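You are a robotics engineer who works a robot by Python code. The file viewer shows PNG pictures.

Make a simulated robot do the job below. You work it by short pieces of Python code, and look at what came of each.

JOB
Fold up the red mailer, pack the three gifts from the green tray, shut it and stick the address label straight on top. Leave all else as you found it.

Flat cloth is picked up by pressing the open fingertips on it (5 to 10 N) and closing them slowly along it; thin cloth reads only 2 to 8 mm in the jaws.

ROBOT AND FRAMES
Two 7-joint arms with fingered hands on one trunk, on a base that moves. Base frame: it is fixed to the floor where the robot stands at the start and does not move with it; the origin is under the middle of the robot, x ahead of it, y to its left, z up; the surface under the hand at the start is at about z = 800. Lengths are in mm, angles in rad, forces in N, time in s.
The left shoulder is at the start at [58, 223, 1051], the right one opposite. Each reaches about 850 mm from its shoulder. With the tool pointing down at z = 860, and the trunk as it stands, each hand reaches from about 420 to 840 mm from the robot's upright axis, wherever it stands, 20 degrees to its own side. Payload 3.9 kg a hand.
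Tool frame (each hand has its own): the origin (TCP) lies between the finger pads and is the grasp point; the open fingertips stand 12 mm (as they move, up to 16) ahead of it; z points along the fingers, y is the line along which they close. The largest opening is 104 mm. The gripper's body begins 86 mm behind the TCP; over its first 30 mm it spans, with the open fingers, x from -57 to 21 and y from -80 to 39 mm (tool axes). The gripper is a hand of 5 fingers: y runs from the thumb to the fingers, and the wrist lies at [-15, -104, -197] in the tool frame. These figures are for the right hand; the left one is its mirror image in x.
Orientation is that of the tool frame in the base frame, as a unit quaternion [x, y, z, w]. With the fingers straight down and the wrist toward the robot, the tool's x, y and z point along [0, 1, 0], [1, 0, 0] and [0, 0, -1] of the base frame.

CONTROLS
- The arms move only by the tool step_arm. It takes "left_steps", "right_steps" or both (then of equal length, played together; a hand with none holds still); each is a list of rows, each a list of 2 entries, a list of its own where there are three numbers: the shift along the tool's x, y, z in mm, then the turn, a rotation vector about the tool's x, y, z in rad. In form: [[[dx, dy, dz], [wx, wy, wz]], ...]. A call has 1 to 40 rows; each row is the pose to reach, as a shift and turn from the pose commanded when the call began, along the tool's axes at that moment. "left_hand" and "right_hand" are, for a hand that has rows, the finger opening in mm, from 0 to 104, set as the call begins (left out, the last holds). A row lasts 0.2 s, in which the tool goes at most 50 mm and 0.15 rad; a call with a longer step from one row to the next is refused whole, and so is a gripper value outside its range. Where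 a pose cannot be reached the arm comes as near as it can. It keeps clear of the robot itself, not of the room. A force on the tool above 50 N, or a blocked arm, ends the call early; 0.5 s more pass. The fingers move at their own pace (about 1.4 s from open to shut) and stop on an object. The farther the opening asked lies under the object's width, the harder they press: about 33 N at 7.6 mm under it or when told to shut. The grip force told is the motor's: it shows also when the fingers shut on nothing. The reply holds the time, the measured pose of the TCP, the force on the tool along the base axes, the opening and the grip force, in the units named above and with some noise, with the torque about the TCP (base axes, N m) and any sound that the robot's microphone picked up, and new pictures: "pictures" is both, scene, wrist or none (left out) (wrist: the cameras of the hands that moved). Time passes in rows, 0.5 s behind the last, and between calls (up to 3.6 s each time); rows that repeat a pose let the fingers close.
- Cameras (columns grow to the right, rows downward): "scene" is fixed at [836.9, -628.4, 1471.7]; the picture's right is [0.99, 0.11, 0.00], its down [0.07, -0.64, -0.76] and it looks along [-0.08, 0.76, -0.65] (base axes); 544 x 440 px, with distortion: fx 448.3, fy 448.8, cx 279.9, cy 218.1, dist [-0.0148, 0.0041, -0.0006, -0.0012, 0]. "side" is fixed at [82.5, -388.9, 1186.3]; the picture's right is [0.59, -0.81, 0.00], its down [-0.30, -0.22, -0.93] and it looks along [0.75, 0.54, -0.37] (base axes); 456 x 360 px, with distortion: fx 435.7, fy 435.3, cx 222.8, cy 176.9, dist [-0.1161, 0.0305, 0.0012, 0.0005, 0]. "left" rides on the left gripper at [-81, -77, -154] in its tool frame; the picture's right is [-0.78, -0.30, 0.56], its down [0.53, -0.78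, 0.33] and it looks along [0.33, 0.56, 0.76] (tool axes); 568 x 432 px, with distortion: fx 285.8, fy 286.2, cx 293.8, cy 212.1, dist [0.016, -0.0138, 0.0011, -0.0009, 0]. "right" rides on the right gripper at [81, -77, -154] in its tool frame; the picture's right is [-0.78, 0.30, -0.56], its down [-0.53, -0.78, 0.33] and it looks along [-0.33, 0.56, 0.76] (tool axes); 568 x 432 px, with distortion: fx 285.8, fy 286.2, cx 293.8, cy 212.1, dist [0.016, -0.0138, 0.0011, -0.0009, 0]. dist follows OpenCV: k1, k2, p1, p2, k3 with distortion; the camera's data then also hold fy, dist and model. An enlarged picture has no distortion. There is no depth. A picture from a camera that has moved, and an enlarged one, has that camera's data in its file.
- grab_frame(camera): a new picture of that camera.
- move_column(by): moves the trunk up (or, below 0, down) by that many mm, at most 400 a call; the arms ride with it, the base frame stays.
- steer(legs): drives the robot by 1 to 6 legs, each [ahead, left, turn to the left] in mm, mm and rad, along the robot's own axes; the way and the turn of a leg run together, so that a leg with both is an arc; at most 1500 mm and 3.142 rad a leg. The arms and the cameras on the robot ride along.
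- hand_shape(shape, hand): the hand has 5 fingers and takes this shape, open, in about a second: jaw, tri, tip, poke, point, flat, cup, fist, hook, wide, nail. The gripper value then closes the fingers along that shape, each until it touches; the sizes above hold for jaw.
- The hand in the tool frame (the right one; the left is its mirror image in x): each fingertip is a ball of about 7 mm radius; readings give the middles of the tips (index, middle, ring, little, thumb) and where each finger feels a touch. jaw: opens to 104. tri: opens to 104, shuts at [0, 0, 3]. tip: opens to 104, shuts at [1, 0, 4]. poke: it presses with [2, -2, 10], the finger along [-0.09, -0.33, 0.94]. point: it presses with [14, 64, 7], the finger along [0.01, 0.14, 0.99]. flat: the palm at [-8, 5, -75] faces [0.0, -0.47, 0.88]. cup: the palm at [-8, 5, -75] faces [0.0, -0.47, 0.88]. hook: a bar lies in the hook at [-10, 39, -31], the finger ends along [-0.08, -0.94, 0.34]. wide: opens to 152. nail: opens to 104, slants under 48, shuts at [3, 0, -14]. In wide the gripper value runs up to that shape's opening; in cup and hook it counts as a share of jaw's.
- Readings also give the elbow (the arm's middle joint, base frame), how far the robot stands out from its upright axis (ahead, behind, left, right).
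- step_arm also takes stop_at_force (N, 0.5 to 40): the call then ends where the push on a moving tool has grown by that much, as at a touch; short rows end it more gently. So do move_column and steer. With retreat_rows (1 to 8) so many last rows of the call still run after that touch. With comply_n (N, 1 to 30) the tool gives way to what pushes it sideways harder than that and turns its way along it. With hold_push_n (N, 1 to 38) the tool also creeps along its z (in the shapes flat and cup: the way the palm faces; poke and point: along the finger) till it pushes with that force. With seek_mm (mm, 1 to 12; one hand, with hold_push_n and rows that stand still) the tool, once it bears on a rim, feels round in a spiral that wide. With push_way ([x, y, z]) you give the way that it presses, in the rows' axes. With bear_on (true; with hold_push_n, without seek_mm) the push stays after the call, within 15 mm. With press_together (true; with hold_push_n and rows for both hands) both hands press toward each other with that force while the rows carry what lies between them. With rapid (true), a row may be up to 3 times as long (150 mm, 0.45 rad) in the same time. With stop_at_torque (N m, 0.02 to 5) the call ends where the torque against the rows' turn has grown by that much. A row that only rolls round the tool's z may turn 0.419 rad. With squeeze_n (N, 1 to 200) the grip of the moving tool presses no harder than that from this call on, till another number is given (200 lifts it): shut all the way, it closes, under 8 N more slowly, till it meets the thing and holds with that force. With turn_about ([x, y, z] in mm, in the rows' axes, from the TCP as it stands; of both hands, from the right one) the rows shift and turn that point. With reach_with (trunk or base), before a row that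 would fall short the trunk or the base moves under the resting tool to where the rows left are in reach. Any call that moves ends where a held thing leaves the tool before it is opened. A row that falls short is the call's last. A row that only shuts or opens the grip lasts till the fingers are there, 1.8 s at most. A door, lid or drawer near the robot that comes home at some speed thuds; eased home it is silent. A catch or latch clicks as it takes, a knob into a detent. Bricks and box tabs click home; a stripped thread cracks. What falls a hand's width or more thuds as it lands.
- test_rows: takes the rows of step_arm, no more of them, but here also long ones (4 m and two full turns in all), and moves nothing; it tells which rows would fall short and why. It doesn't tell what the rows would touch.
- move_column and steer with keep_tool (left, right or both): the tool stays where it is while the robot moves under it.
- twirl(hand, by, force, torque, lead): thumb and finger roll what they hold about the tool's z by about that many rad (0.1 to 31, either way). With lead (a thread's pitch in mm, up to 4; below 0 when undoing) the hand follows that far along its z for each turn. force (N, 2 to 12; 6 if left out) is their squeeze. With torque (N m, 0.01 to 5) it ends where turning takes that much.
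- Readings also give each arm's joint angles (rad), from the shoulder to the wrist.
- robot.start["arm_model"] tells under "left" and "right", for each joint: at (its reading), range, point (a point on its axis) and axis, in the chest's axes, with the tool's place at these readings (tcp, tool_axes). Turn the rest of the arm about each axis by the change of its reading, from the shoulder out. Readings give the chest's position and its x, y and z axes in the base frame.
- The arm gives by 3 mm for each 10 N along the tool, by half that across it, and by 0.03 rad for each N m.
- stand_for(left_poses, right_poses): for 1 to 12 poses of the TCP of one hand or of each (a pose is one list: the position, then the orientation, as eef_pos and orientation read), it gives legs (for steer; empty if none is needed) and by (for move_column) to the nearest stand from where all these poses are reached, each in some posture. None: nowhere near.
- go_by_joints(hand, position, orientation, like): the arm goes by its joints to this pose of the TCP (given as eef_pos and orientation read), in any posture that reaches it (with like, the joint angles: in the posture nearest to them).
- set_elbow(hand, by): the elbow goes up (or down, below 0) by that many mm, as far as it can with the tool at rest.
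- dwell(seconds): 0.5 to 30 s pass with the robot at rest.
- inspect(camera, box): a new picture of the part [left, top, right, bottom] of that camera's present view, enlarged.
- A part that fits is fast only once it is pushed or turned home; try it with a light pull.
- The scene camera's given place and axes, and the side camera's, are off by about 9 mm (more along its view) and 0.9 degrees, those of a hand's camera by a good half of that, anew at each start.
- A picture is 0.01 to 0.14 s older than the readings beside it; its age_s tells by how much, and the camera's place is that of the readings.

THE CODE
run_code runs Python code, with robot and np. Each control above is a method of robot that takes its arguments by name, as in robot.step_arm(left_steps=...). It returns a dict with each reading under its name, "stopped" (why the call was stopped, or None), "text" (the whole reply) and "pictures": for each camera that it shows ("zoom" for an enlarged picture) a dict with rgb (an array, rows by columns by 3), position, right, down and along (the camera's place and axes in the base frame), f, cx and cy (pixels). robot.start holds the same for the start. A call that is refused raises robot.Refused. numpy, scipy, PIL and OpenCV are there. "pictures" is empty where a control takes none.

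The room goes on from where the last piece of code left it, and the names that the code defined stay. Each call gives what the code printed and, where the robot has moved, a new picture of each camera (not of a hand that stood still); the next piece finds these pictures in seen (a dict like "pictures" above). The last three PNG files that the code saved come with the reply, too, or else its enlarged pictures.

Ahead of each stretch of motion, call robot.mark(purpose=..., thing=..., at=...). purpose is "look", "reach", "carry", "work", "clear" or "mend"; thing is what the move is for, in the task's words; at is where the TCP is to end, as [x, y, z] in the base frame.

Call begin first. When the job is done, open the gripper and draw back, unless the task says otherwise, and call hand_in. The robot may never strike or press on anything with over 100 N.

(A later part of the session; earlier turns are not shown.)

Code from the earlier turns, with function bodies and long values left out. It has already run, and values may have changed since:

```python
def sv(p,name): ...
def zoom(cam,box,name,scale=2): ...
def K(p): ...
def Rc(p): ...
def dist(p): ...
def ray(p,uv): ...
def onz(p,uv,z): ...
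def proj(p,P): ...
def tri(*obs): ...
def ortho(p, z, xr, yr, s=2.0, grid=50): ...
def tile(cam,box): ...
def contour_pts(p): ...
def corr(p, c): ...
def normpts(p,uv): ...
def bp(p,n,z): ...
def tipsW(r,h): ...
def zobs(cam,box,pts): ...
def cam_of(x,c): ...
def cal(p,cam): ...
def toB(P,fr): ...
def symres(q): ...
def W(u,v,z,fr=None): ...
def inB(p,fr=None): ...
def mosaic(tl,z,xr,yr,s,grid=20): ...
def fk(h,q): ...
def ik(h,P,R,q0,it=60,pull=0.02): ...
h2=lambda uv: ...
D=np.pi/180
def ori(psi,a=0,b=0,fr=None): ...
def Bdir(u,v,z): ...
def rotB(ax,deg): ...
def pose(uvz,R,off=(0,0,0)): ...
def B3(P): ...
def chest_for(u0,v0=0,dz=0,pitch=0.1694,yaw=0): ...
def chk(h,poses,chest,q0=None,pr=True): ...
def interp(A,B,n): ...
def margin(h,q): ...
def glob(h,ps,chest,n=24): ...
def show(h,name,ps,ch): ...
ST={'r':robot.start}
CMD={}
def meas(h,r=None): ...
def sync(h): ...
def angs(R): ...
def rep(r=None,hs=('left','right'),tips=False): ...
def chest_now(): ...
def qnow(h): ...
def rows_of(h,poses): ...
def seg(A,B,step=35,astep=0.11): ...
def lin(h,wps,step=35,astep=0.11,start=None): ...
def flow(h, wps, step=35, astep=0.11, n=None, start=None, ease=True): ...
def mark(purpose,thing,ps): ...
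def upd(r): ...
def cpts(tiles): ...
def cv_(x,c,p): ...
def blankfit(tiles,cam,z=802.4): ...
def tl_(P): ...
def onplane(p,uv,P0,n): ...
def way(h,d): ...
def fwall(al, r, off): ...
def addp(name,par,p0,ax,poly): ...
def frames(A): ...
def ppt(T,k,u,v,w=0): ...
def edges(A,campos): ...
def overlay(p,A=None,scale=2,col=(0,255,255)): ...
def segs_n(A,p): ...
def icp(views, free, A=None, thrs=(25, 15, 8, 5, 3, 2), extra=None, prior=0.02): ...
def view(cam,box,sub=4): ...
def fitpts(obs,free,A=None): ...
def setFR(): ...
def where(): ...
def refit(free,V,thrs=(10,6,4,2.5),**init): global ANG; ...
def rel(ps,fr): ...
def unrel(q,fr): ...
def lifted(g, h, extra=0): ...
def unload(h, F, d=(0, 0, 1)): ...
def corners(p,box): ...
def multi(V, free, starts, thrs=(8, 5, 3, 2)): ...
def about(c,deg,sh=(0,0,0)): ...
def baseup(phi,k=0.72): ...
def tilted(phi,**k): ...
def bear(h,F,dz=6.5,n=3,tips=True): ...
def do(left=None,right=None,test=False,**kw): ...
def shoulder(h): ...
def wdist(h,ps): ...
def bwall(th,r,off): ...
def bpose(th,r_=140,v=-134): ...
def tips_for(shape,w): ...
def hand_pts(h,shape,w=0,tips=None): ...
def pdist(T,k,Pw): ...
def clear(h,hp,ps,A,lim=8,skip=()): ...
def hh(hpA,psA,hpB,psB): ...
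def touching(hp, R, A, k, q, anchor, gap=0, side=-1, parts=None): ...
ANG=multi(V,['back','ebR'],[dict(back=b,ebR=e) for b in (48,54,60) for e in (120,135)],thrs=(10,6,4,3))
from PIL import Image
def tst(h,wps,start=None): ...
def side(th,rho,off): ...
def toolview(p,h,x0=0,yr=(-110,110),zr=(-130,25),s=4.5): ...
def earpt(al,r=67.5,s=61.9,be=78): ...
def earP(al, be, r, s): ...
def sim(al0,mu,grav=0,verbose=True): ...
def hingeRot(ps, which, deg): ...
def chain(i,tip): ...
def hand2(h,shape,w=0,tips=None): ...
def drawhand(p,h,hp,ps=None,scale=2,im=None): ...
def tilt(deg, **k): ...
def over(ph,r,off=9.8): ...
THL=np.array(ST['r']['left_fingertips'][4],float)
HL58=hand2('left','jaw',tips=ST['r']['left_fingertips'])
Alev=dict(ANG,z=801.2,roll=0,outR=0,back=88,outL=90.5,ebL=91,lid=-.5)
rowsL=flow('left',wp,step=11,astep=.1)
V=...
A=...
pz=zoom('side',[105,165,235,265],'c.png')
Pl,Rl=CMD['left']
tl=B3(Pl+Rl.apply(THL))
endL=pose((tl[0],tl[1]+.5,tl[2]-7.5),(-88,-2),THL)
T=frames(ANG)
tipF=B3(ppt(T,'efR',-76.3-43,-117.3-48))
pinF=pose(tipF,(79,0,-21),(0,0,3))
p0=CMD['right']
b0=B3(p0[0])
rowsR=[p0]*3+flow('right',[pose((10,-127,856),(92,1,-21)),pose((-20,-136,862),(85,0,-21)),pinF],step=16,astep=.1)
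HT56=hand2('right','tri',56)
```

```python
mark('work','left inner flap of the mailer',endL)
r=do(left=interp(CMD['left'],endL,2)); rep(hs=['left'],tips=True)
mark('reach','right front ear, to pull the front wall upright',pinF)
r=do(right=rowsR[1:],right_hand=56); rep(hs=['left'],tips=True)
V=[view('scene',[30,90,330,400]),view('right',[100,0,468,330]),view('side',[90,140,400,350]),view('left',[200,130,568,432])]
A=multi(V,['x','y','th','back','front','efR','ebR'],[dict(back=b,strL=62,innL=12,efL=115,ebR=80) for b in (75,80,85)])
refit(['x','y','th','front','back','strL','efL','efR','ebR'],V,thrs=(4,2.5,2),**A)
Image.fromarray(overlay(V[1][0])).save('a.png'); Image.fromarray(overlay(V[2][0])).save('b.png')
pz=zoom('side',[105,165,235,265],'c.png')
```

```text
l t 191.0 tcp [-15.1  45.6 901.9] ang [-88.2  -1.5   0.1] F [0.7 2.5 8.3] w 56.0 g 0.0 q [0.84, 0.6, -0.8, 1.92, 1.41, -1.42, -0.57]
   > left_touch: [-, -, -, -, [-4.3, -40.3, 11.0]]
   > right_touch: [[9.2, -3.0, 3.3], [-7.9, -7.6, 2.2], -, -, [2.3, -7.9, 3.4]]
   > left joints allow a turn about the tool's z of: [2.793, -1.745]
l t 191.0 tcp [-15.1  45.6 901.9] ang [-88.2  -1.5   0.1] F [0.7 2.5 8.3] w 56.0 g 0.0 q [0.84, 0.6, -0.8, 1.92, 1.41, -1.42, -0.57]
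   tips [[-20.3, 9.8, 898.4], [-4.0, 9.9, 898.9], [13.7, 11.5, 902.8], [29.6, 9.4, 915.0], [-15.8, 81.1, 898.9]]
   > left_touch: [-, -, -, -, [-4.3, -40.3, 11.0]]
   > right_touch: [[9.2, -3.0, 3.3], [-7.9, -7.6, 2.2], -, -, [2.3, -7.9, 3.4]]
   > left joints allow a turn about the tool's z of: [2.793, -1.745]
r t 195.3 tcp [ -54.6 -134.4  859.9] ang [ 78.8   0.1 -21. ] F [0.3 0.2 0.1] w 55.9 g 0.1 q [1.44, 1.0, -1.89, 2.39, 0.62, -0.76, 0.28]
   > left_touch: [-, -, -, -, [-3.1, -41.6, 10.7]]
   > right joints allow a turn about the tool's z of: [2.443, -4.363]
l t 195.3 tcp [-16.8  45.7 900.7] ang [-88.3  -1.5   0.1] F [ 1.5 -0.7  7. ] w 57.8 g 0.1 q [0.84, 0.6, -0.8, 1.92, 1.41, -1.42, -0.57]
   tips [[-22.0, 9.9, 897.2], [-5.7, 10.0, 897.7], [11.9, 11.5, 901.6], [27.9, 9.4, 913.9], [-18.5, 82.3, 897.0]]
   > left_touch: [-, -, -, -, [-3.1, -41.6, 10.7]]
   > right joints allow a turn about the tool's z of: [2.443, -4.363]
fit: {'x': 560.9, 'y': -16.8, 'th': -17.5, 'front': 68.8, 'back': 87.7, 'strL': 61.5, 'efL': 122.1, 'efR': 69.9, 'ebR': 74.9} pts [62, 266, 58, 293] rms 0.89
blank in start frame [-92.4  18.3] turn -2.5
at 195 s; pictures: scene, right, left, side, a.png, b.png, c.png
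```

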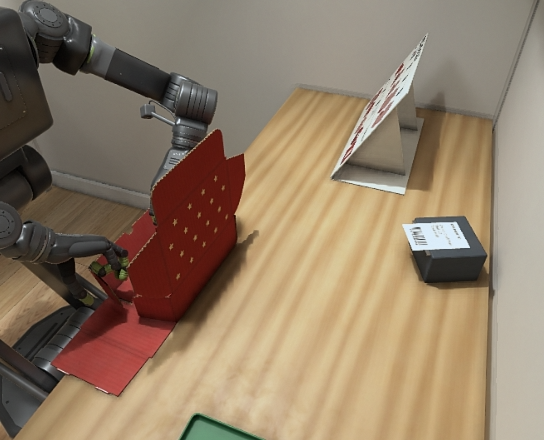

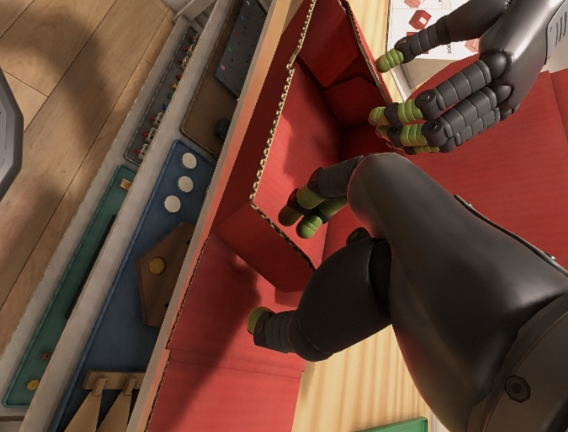

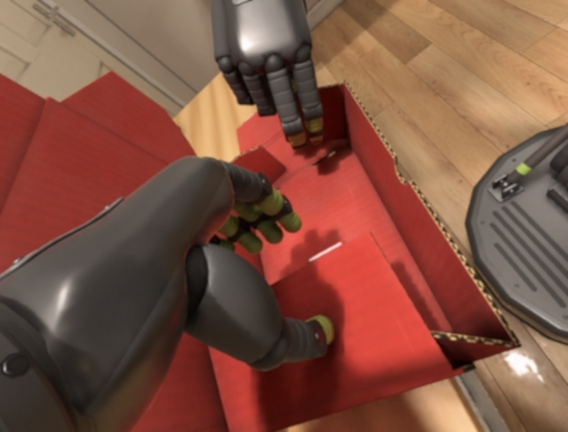

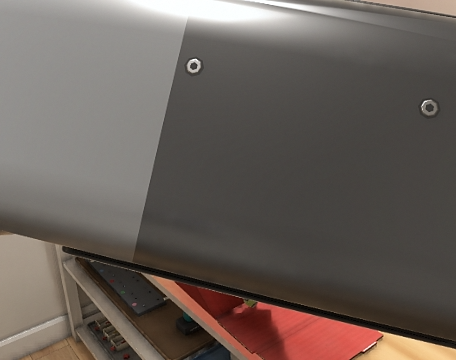

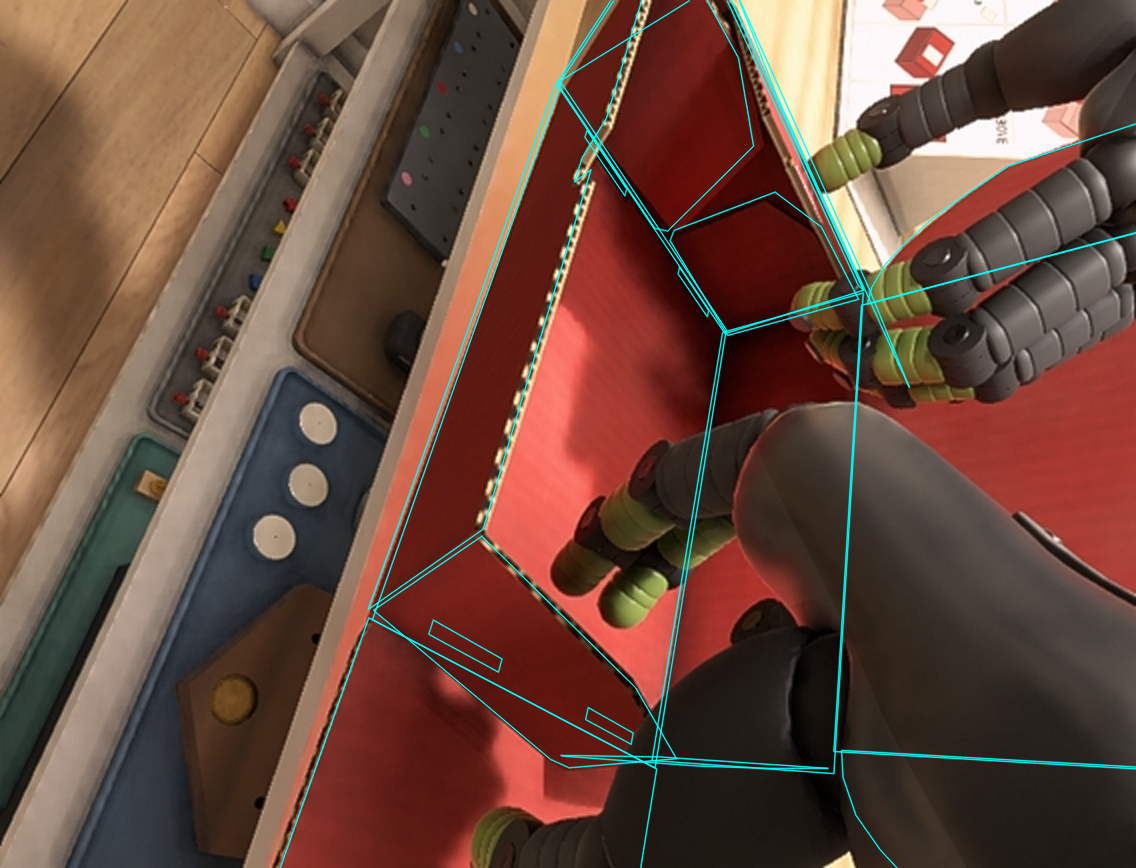

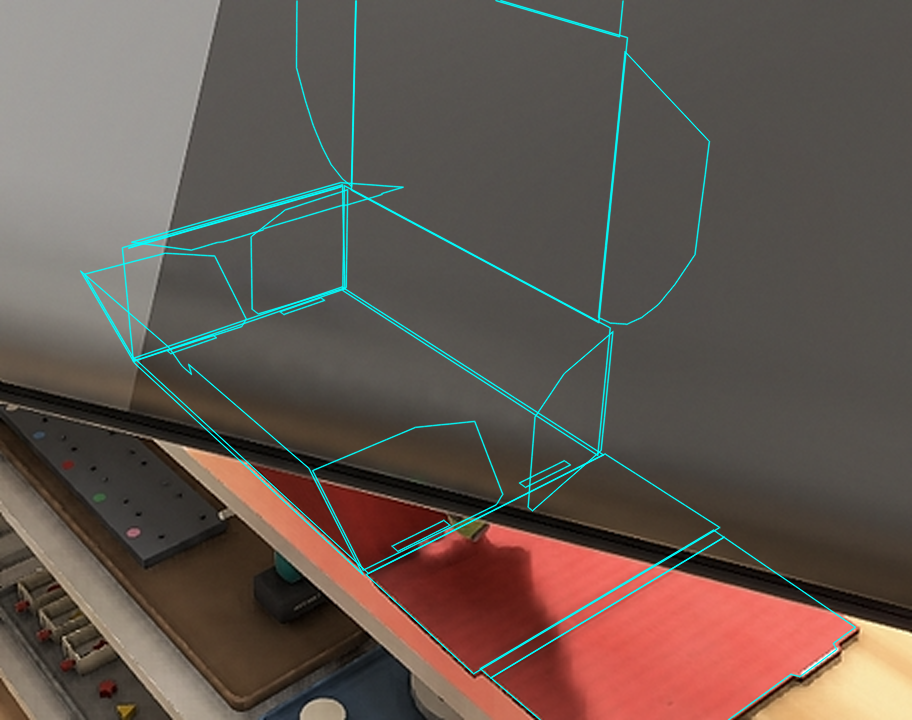

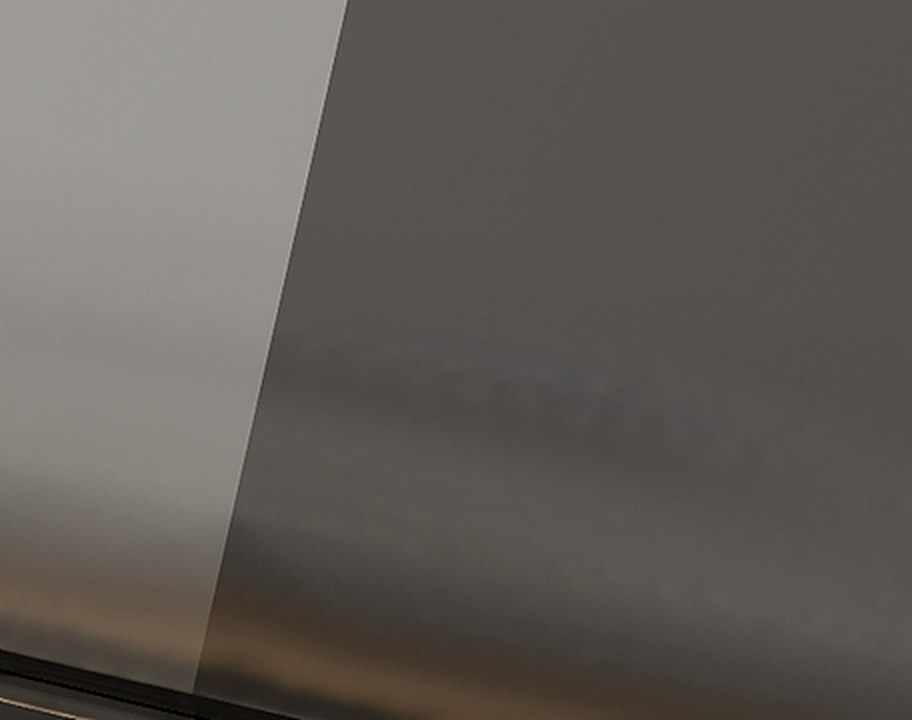

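```python
T=frames(ANG); tipF=B3(ppt(T,'efR',-76.3-43,-117.3-47)); print(tipF)
pinF=pose(tipF+[0,3,0],(80,0,-20),(0,0,3))
r=do(right=interp(CMD['right'],pinF,2)+[pinF]*4,right_hand=0,squeeze_n=16)
tot=88.5-ANG['front']
rowsR=[pinF]+[hingeRot(pinF,'front',tot*t) for t in (.08,.25,.5,.75,.92,1)]
Pl,Rl=CMD['left']; rowsL=[(Pl+[0,0,2.5],Rl)]*3+[(Pl+[0,0,1.5],Rl),(Pl+[0,0,.5],Rl),(Pl,Rl)]
mark('work','pull the front wall upright',rowsR[-1])
r=do(right=rowsR,left=rowsL); rep(hs=['left'],tips=True)
V=[view('scene',[30,90,330,400]),view('right',[100,0,468,330]),view('side',[90,140,400,350]),view('left',[200,60,568,432])]
A=multi(V,['x','y','th','back','front','efR'],[dict(front=b,strL=64,efL=e) for b in (80,88) for e in (91,105)])
refit(['x','y','th','front','back','strL','efL','efR','ebR'],V,thrs=(4,2.5,2),**A)
Image.fromarray(overlay(V[1][0])).save('a.png'); Image.fromarray(overlay(V[3][0])).save('b.png')
```

```text
[ -50.6831721  -133.48094826  857.23530175]
r t 197.0 tcp [ -50.3 -130.   857.1] ang [ 79.7  -0.1 -20.4] F [ 0.6 -0.1 -0.2] w 10.2 g 0.1 q [1.45, 0.98, -1.89, 2.36, 0.65, -0.74, 0.26]
   > left_mean force: [0.86, -0.35, 7.48]
   > left_touch: [-, -, -, -, [-3.1, -41.3, 10.6]]
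   > right_mean force: [0.1, -0.1, -0.03]
   > right joints allow a turn about the tool's z of: [1.571, -4.363]
l t 199.1 tcp [-18.1  45.4 899.6] ang [-88.2  -1.6  -0.1] F [ 0.9 -0.6  2.6] w 57.4 g 0.1 q [0.84, 0.6, -0.8, 1.92, 1.41, -1.42, -0.57]
r t 199.1 tcp [ -32.5 -129.9  848.2] ang [80.4  3.3 -1. ] F [-0.2  0.7 -0.1] w 0.8 g 16.7 q [1.63, 0.87, -2.0, 2.07, 1.46, -0.62, -0.18]
   > left_touch: [-, -, -, -, [-2.6, -40.6, 10.6]]
   > right_touch: [[6.3, -1.0, 4.1], [-7.3, -3.0, 1.9], -, -, [0.3, -4.5, 1.9]]
   > left joints allow a turn about the tool's z of: [2.793, -1.745]
   > right joints allow a turn about the tool's z of: [2.618, -3.142]
l t 199.1 tcp [-18.1  45.4 899.6] ang [-88.2  -1.6  -0.1] F [ 0.9 -0.6  2.6] w 57.4 g 0.1 q [0.84, 0.6, -0.8, 1.92, 1.41, -1.42, -0.57]
   tips [[-23.2, 9.6, 896.2], [-6.9, 9.8, 896.6], [10.7, 11.3, 900.4], [26.7, 9.3, 912.7], [-19.5, 82.0, 895.8]]
   > left_touch: [-, -, -, -, [-2.6, -40.6, 10.6]]
   > right_touch: [[6.3, -1.0, 4.1], [-7.3, -3.0, 1.9], -, -, [0.3, -4.5, 1.9]]
   > left joints allow a turn about the tool's z of: [2.793, -1.745]
   > right joints allow a turn about the tool's z of: [2.618, -3.142]
fit: {'x': 561.1, 'y': -17.4, 'th': -16.8, 'front': 87.5, 'back': 86.7, 'strL': 65.6, 'efL': 88.3, 'efR': 64.3, 'ebR': 76.3} pts [73, 148, 156, 239] rms 0.81
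blank in start frame [-92.1  17.8] turn -1.8
at 199 s; pictures: scene, right, side, a.png, b.png
```

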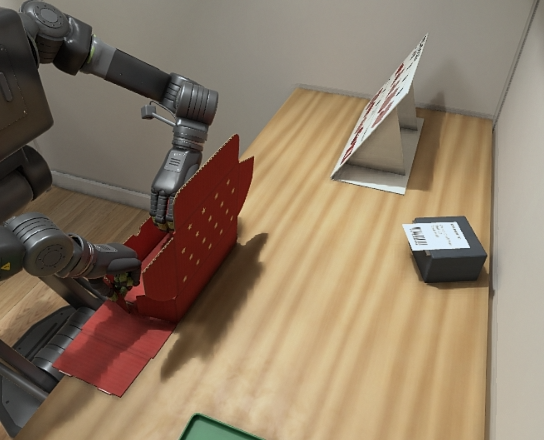

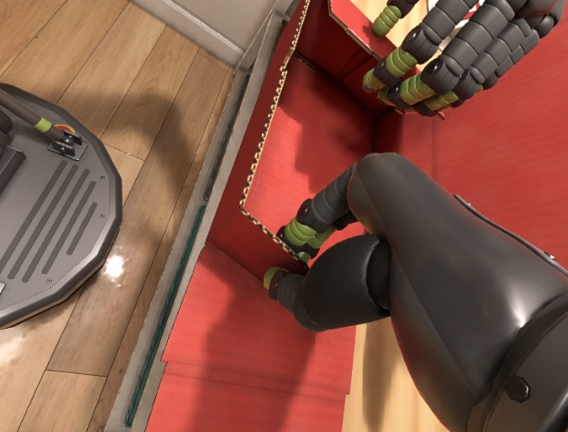

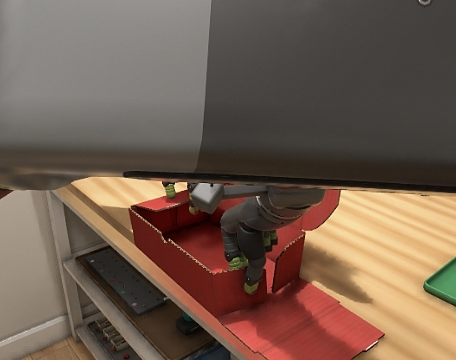

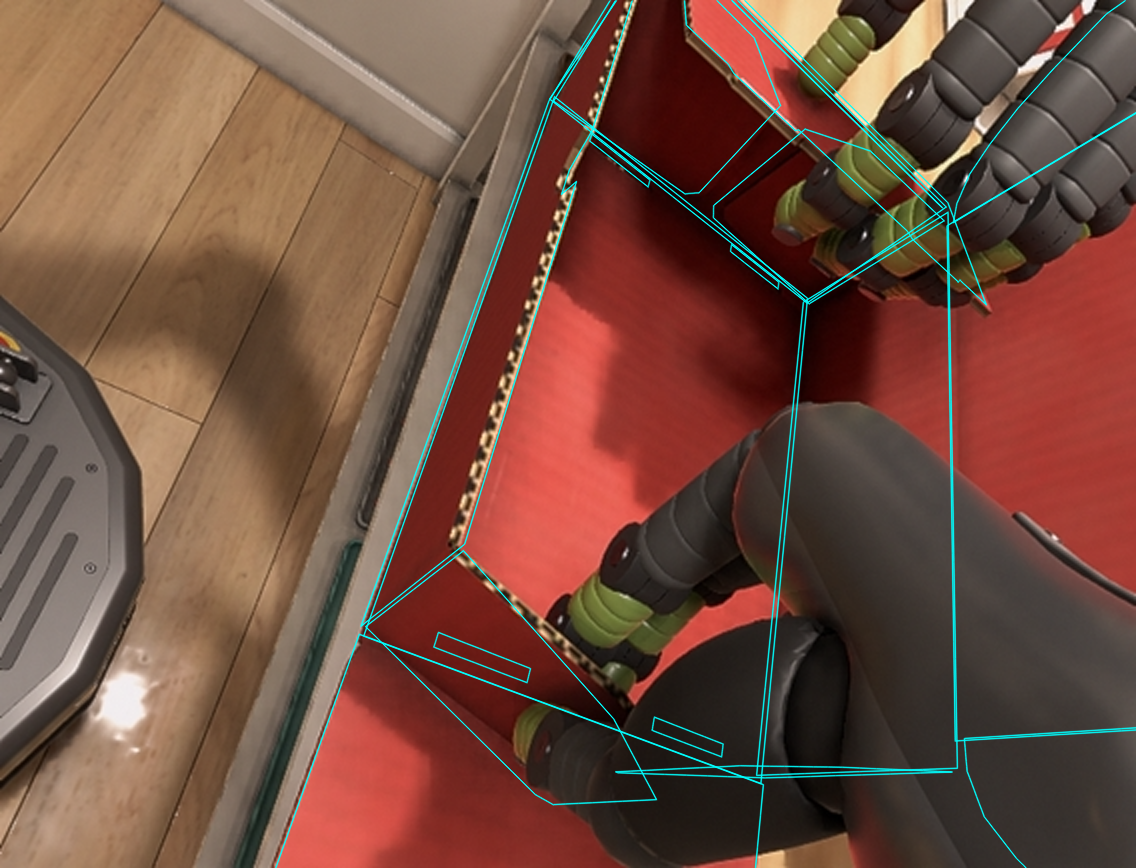

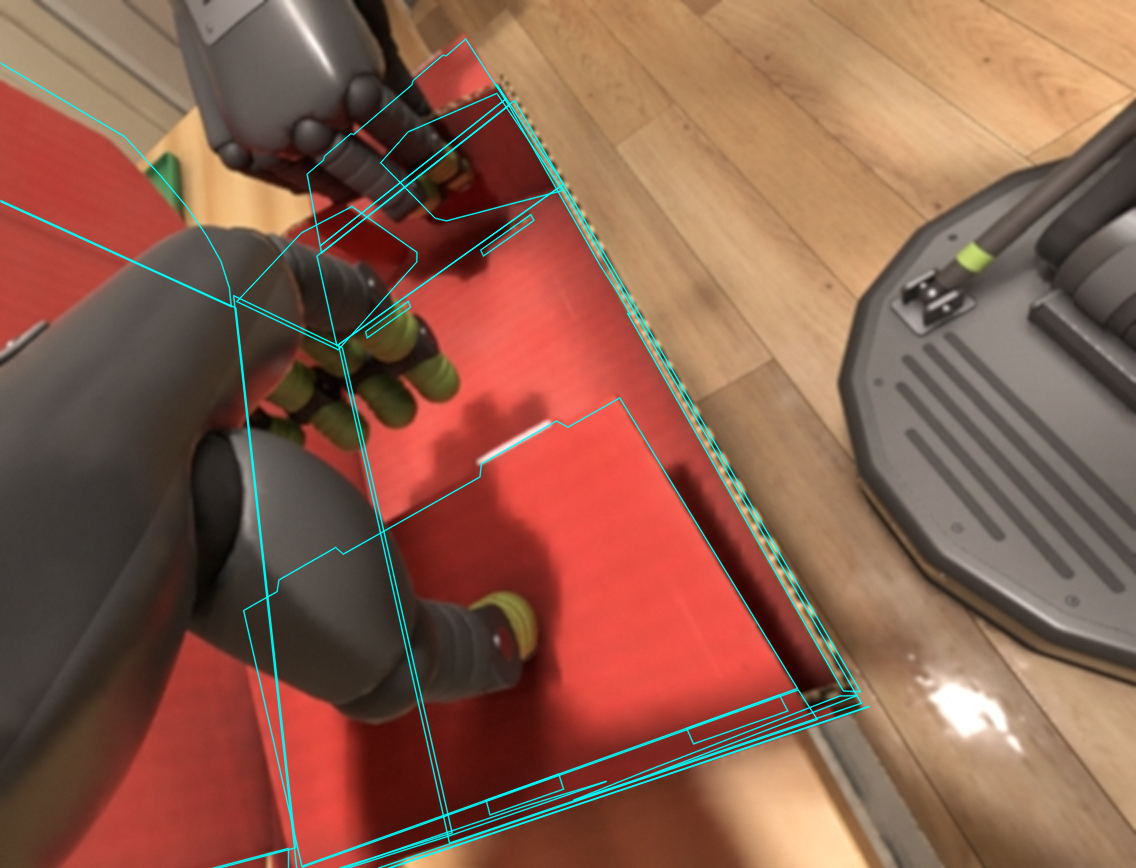

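```python
pz=cal(tile('left',[60,120,400,432]),'left')
a=toolview(pz,'left',-3,yr=(-90,80),zr=(-110,25),s=4)
pz2=cal(tile('right',[60,120,400,432]),'right')
b=toolview(pz2,'right',3,yr=(-90,80),zr=(-110,25),s=4)
Image.fromarray(np.hstack([a,b])).save('a.png')
print(ST['r']['left_fingertips'],ST['r']['right_fingertips'])
Vs=[view('scene',[100,110,280,340])]
A=multi(Vs,['back'],[dict(back=b) for b in (80,83,86)]); print(A['back'])
```

```text
[[-6.3, 35.5, 4.4], [10.0, 35.9, 4.0], [27.7, 35.0, 0.1], [43.6, 37.9, -12.1], [-0.3, -36.7, 2.8]] [[5.9, 3.5, 3.8], [-7.9, 2.0, 2.3], [-25.2, -4.8, -64.7], [-37.1, -6.0, -70.0], [-0.2, -10.1, 1.6]]
84.25981127883165
at 199 s; pictures: a.png
```

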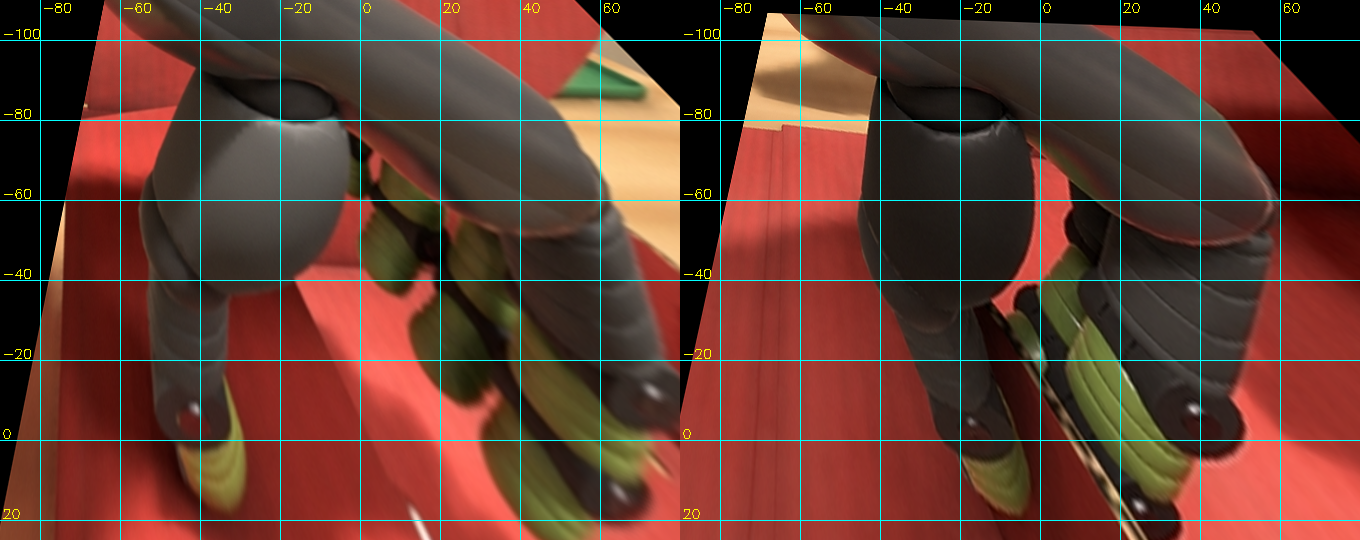

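```python
ANG.update(back=84.3,efR=76)
H2=np.array([114.2,876.2])
def down(ph,r,off=10.):
    t=ph*D; return H2+r*np.array([-np.sin(t),np.cos(t)])+off*np.array([np.cos(t),np.sin(t)])
TH30=np.array([0,-22.7,2.8]); HL30=hand2('left','jaw',30); pr_=meas('right'); HRt=hand2('right','tri',tips=ST['r']['right_fingertips'])
b0=B3(CMD['left'][0]+CMD['left'][1].apply(THL)); print(b0)
rows=[]
for ph,r_,a,u,f in [(80,36,-1,-18,.1),(86,37,1,-18,.35),(93,38,3,-17,.6),(101,39,5,-16,.85),(110,40,8,-15,1),(119,41,11,-14,1),(128,42,13,-13,1),(135,43,15,-12,1),(140,43.5,16,-12,1)]:
    v,z=down(ph,r_); th_=THL*(1-f)+TH30*f; q=pose((u,v,z),(-89,a),th_); rows.append(q)
    print(ph,np.round([v,z]),clear('left',HL30,q,dict(ANG,strL=min(ph-10,92),innL=ph-min(ph-10,92)),lim=12),hh(HL30,q,HRt,pr_))
mark('work','left inner flap of the mailer',rows[-1])
r=do(left=rows,left_hand=30); rep(tips=True)
V=[view('scene',[30,90,330,400]),view('right',[100,0,468,330]),view('side',[90,140,400,350]),view('left',[200,130,568,432])]
A=multi(V,['x','y','th','back','front','innL','outL'],[dict(strL=92,innL=i,outL=o) for i in (40,50) for o in (85,90)])
refit(['x','y','th','front','back','outL','innL'],V,thrs=(4,2.5,2),**A)
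Image.fromarray(overlay(V[1][0])).save('a.png'); Image.fromarray(overlay(V[3][0])).save('b.png'); pz=zoom('side',[105,165,235,265],'c.png')
```

```text
[-17.21859179  87.43701558 893.56218658]
80 [ 80. 892.] ['innL-thumb -4(-17,251,out)'] middle-middle 74
86 [ 78. 889.] ['innL-thumb -2(-17,249,out)'] middle-middle 74
93 [ 76. 884.] ['innL-thumb -1(-16,246,out)'] middle-middle 75
101 [ 74. 879.] ['innL-thumb 1(-15,243,out)'] middle-middle 77
110 [ 73. 872.] ['innL-thumb 0(-15,242,out)'] middle-middle 78
119 [ 73. 865.] ['innL-thumb 0(-14,243,out)'] middle-middle 78
128 [ 75. 858.] ['innL-thumb 0(-13,244,out)'] middle-middle 78
135 [ 77. 853.] ['innL-thumb 0(-12,245,out)'] middle-middle 78
140 [ 79. 849.] ['innL-thumb 0(-12,245,out)'] middle-middle 79
l t 201.5 tcp [-11.6  52.5 847.2] ang [-89.3  16.   -0. ] F [-1.8 -1.7  2.7] w 32.3 g 0.1 q [0.92, 0.5, -1.0, 1.84, 1.19, -1.55, -0.49]
   > left_touch: [-, -, -, -, [-4.0, -31.6, 11.3]]
   > right_touch: [[10.9, -0.3, 4.8], [-9.1, -4.2, 2.6], -, -, [-0.1, -4.3, 1.3]]
   > left joints allow a turn about the tool's z of: [2.793, -1.571]
l t 201.5 tcp [-11.6  52.5 847.2] ang [-89.3  16.   -0. ] F [-1.8 -1.7  2.7] w 32.3 g 0.1 q [0.92, 0.5, -1.0, 1.84, 1.19, -1.55, -0.49]
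   tips [[-17.8, 32.4, 836.8], [-1.2, 32.7, 836.3], [17.1, 32.5, 840.1], [32.1, 25.5, 852.1], [-11.0, 80.7, 852.8]]
r t 201.5 tcp [ -34.  -128.9  848. ] ang [79.5  3.3 -1. ] F [1.5 1.9 2.1] w 0.8 g 16.0 q [1.63, 0.87, -2.0, 2.08, 1.46, -0.62, -0.18]
   tips [[-42.8, -123.6, 843.5], [-23.4, -129.6, 846.0], [-10.3, -134.4, 913.4], [0.9, -137.3, 918.9], [-36.4, -138.2, 846.4]]
   > left_touch: [-, -, -, -, [-4.0, -31.6, 11.3]]
   > right_touch: [[10.9, -0.3, 4.8], [-9.1, -4.2, 2.6], -, -, [-0.1, -4.3, 1.3]]
   > left joints allow a turn about the tool's z of: [2.793, -1.571]
fit: {'x': 561.4, 'y': -17.4, 'th': -17.1, 'front': 87.5, 'back': 83.6, 'outL': 88.7, 'innL': 47.9} pts [66, 167, 182, 284] rms 0.79
blank in start frame [-91.8  17.8] turn -2.1
at 201 s; pictures: scene, left, side, a.png, b.png, c.png
```

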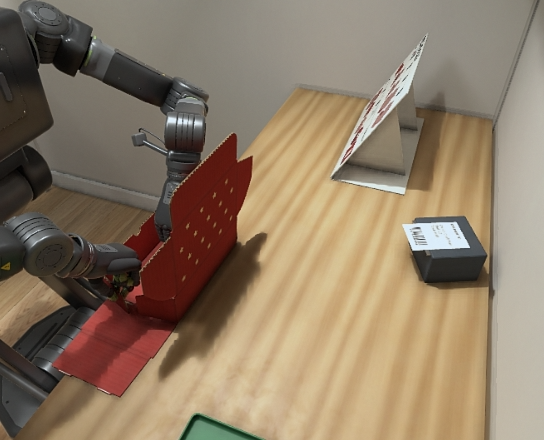

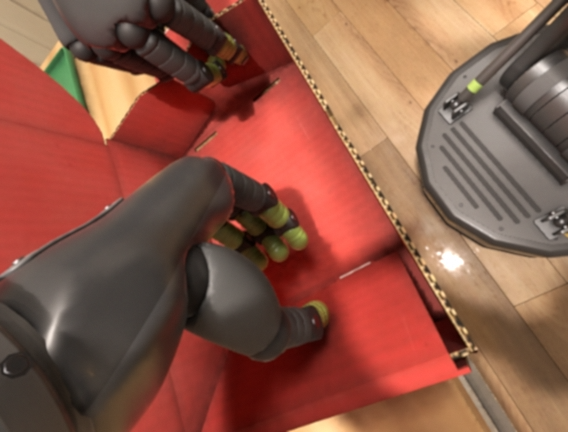

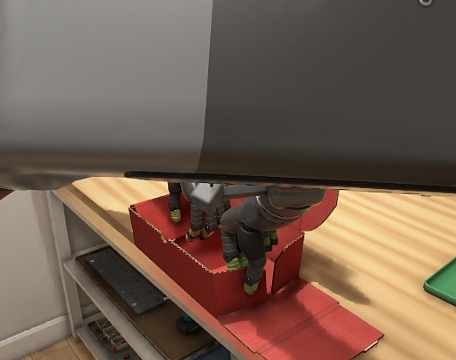

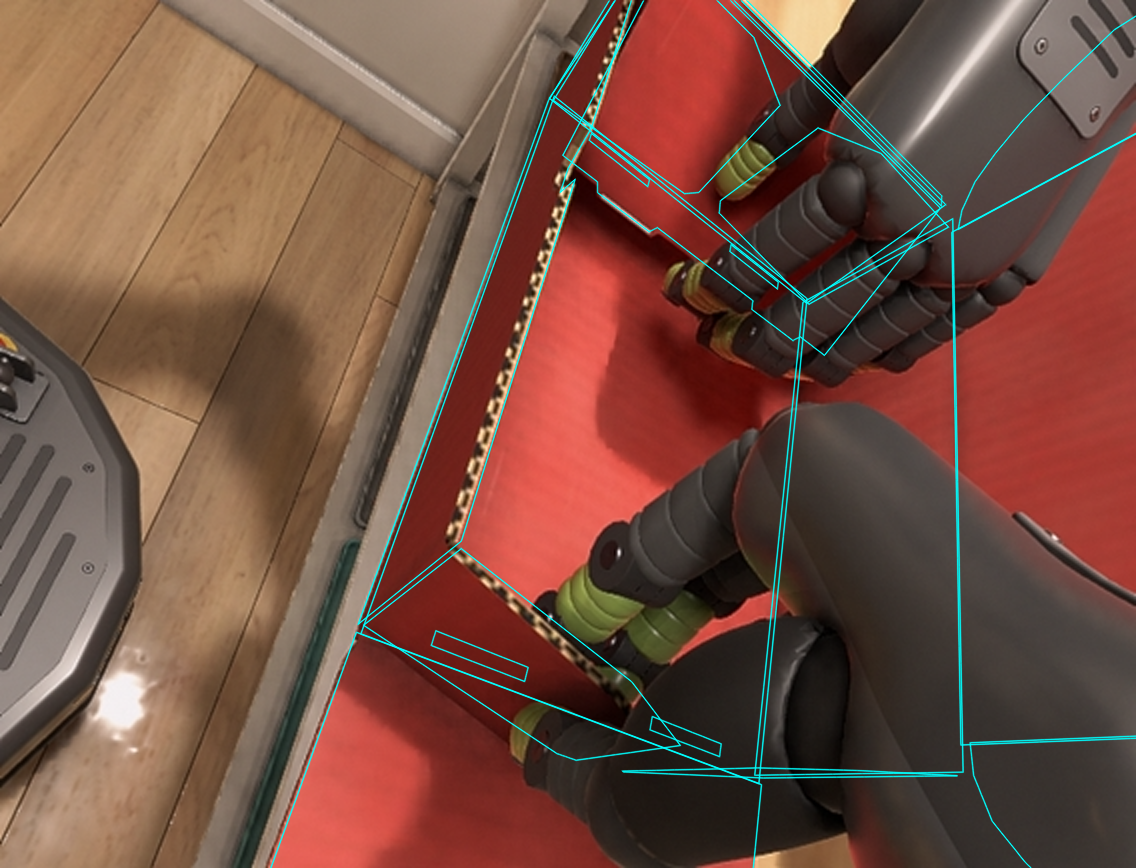

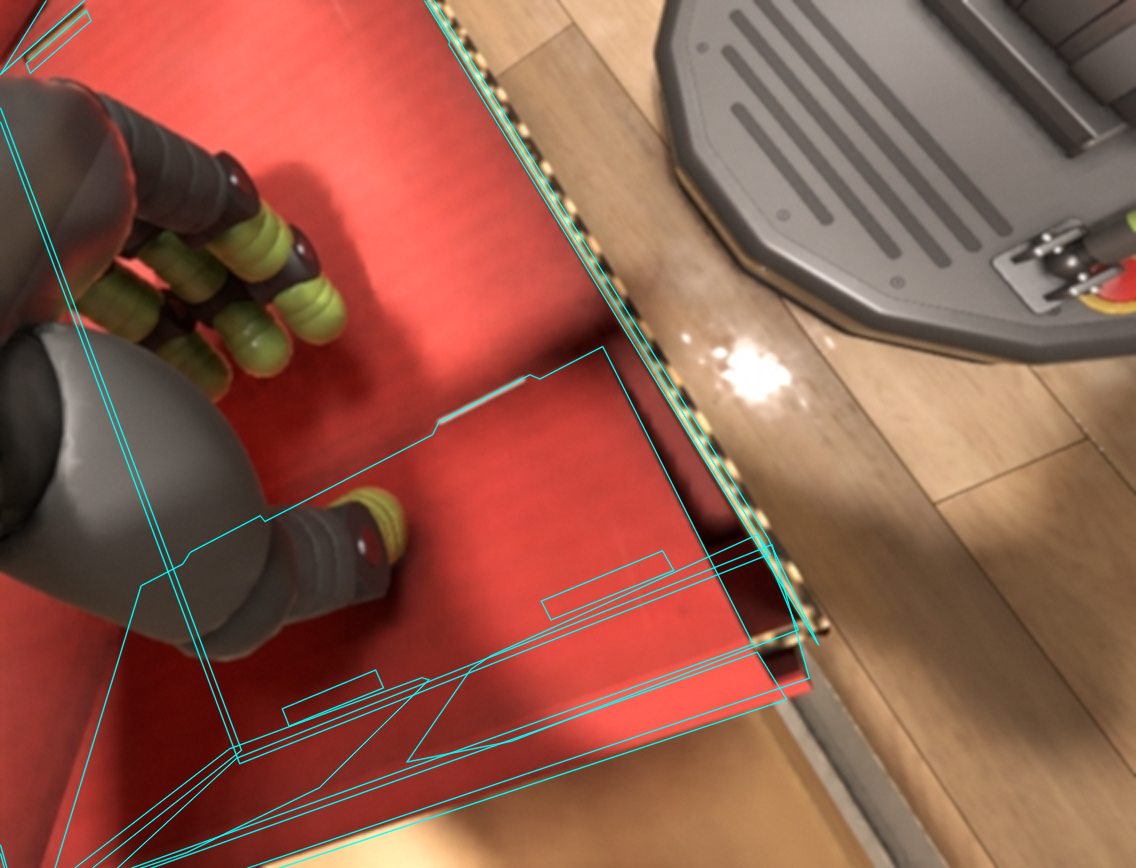

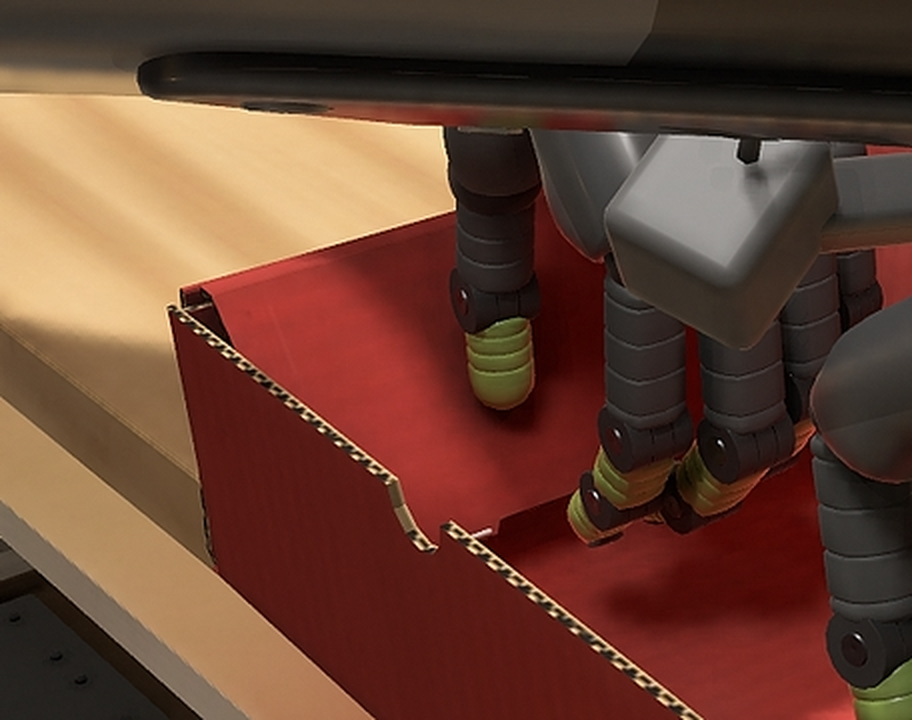

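```python
THn=np.array(ST['r']['left_fingertips'][4],float); print(THn, np.round(B3(CMD['left'][0]+CMD['left'][1].apply(THn)),1))
rows=[]
for ph,r_,a in [(146,43,17.5),(153,43,19),(160,43,20.5),(167,43.5,21.5),(173,44,22),(178,44,22),(182,44,22),(184,44,22)]:
    v,z=down(ph,r_); q=pose((-11,v,z),(-89.5,a),THn); rows.append(q)
    print(ph,np.round([v,z]),clear('left',HL30,q,dict(ANG,strL=92,innL=ph-92),lim=9))
mark('work','left inner flap of the mailer, tabs into the slots',rows[-1])
r=do(left=rows,stop_at_force=7); rep(tips=True)
V=[view('scene',[30,90,330,400]),view('right',[100,0,468,330]),view('side',[90,140,400,350]),view('left',[200,130,568,432])]
A=multi(V,['x','y','th','back','front','innL','outL'],[dict(strL=90,innL=i,outL=o) for i in (70,80,90) for o in (87,90)])
refit(['x','y','th','front','back','outL','innL'],V,thrs=(4,2.5,2),**A)
pz=zoom('right',[260,10,420,150],'a.png'); pz=zoom('left',[250,220,480,400],'b.png')
```

```text
[  1.  -28.7   2.4] [-11.8  84.2 851.3]
146 [ 82. 846.] ['innL-thumb 4(-11,251,out)']
153 [ 86. 842.] ['innL-thumb 5(-11,251,out)']
160 [ 90. 839.] ['innL-thumb 5(-11,250,out)']
167 [ 95. 836.] ['base-middle 6(0,48,in)', 'innL-thumb 6(-11,250,out)', 'table-middle 9']
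173 [ 99. 834.] ['base-middle 3(0,52,in)', 'innL-thumb 6(-11,250,out)', 'table-middle 6']
178 [103. 833.] ['base-middle 2(0,56,in)', 'innL-thumb 6(-11,249,out)', 'table-middle 5']
182 [106. 832.] ['base-middle 2(0,59,in)', 'innL-thumb 6(-11,249,out)', 'table-middle 4']
184 [107. 832.] ['base-middle 1(0,61,in)', 'efL-thumb 8(-101,182,in)', 'innL-thumb 6(-11,248,out)', 'table-middle 4']
l t 203.7 tcp [-12.6  76.9 824.7] ang [-89.6  21.9  -0.2] F [-0.1 -1.9  1.7] w 30.0 g 0.1 q [0.92, 0.52, -1.05, 1.81, 1.14, -1.58, -0.52]
   > left_touch: [-, -, -, -, [-5.3, -27.0, 12.0]]
   > right_touch: [[5.2, 0.8, 3.5], [-8.5, -3.6, 2.4], -, -, [-1.8, -4.8, 2.2]]
   > left joints allow a turn about the tool's z of: [2.443, -2.269]
l t 203.7 tcp [-12.6  76.9 824.7] ang [-89.6  21.9  -0.2] F [-0.1 -1.9  1.7] w 30.0 g 0.1 q [0.92, 0.52, -1.05, 1.81, 1.14, -1.58, -0.52]
   tips [[-19.0, 58.1, 812.3], [-2.3, 58.4, 811.8], [15.9, 57.7, 815.5], [30.9, 49.4, 826.6], [-14.4, 100.0, 830.3]]
r t 203.7 tcp [ -33.6 -129.5  847.3] ang [80.   3.3 -0.9] F [0.7 2.6 0.2] w 0.4 g 16.3 q [1.63, 0.87, -2.0, 2.08, 1.46, -0.62, -0.18]
   tips [[-35.8, -124.8, 842.8], [-23.1, -130.2, 845.3], [-9.8, -134.9, 912.7], [1.5, -137.7, 918.1], [-35.2, -140.4, 845.3]]
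   > left_touch: [-, -, -, -, [-5.3, -27.0, 12.0]]
   > right_touch: [[5.2, 0.8, 3.5], [-8.5, -3.6, 2.4], -, -, [-1.8, -4.8, 2.2]]
   > left joints allow a turn about the tool's z of: [2.443, -2.269]
fit: {'x': 564.7, 'y': -16.4, 'th': -15.5, 'front': 87.8, 'back': 85.9, 'outL': 83.8, 'innL': 77.0} pts [63, 187, 108, 282] rms 0.86
blank in start frame [-88.8  19.7] turn -0.6
at 204 s; pictures: scene, left, side, a.png, b.png
```

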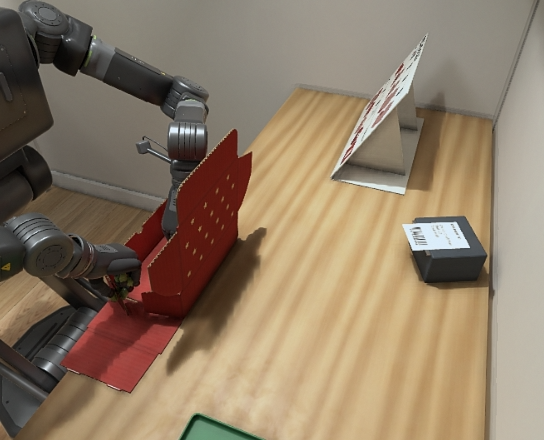

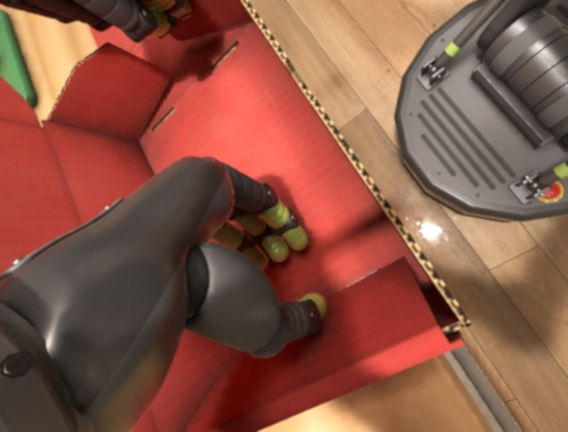

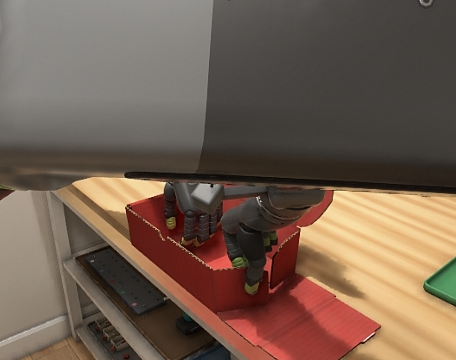

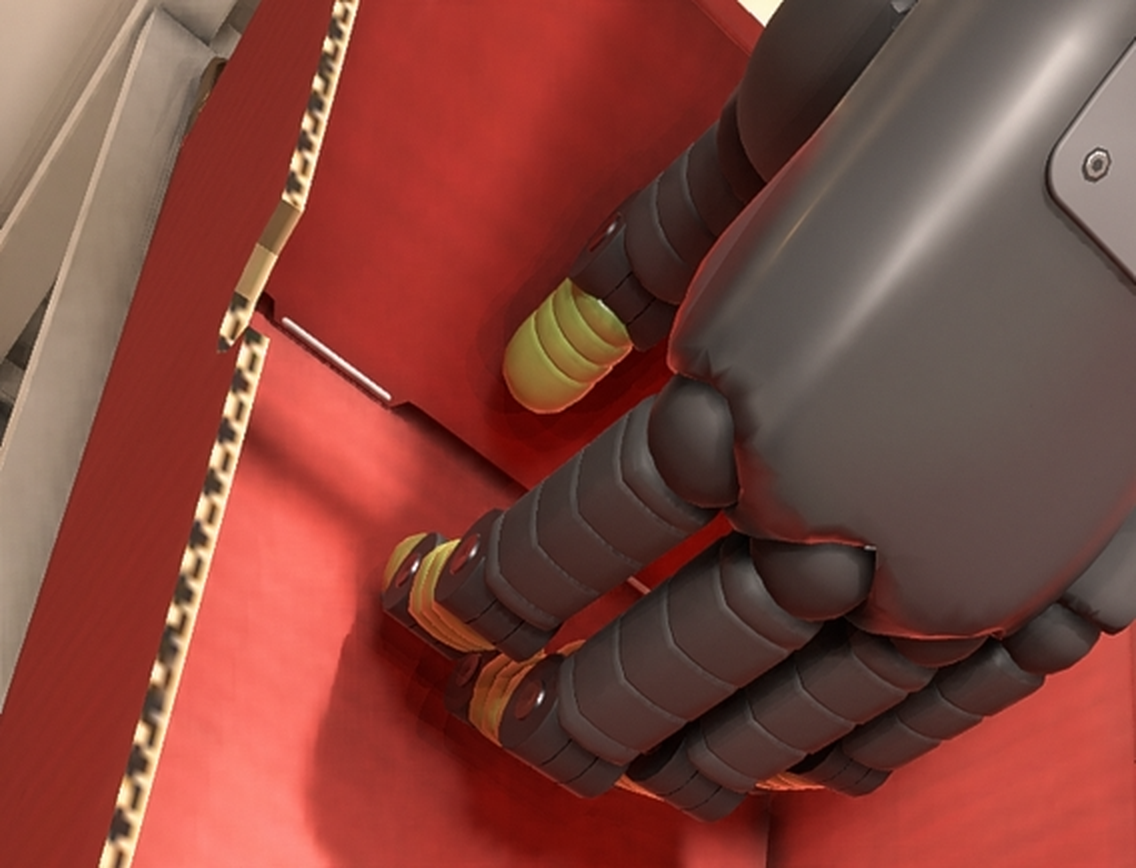

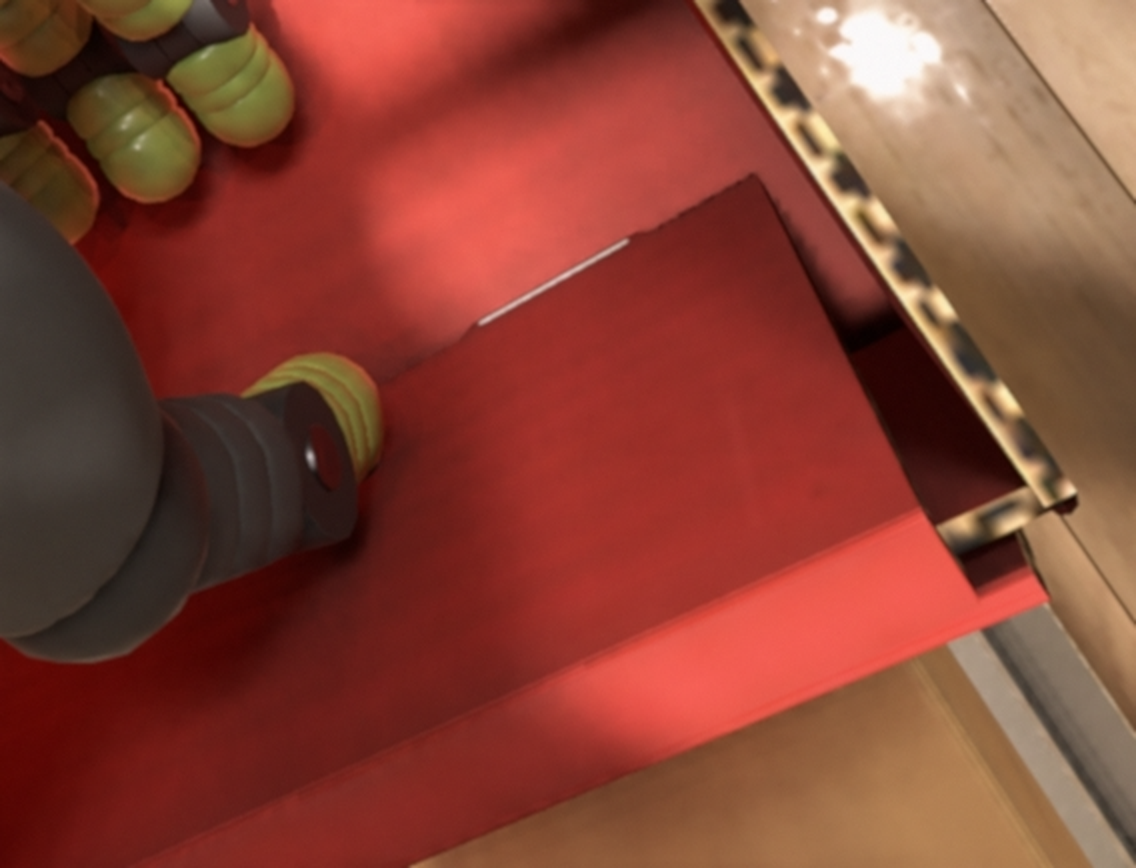

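```python
pr=cal(tile('right',[260,10,420,150]),'right'); pl=cal(tile('left',[250,220,480,400]),'left')
for a,b in (((283,319),(630,241)),((390,398),(479,324))):
    P=tri((pr,h2(a)),(pl,h2(b))); P=P[0] if isinstance(P,tuple) else P; print(np.round(B3(P),1))
ANG.update(outL=89,strL=90,innL=78)
refit(['x','y','th','front','back'],V,thrs=(4,2.5,2))
for a,b in (((283,319),(630,241)),((390,398),(479,324))):
    P=tri((pr,h2(a)),(pl,h2(b))); P=P[0] if isinstance(P,tuple) else P; print(np.round(B3(P),1))
A=fitpts([(pl,h2((752,176)),'innL',(-70.7,275.5,-1.3)),(pl,h2((975,596)),'strL',(-73.6,196,-1.3)),(pl,h2((918,513)),'innL',(-73.4,202.5,-1.3)),(pl,h2((1046,601)),'outL',(-77.6,196,-1.3)),(pr,h2((413,402)),'innL',(-26,275.5,-1.3))],['outL','strL','innL'])
Image.fromarray(overlay(pl,A)).save('a.png'); print(np.round(B3(tipsW(ST['r'],'left')),1))
```

```text
[-52.9  98.8 802.3]
[-29.1  98.6 802.4]
fit: {'x': 564.6, 'y': -16.6, 'th': -15.5, 'front': 87.8, 'back': 85.9} pts [61, 187, 105, 202] rms 0.85
blank in start frame [-88.9  19.5] turn -0.5
[-52.7  99.  802.3]
[-28.9  98.9 802.4]
pts fit: {'outL': 83.7, 'strL': 122.7, 'innL': 45.3} [1.7 2.9 2.4 2.7 2.2]
[[-20.2  56.9 812.3]
 [ -3.5  56.7 811.8]
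 [ 14.7  55.5 815.5]
 [ 29.4  46.8 826.6]
 [-14.5  98.7 830.3]]
at 204 s; pictures: a.png
```

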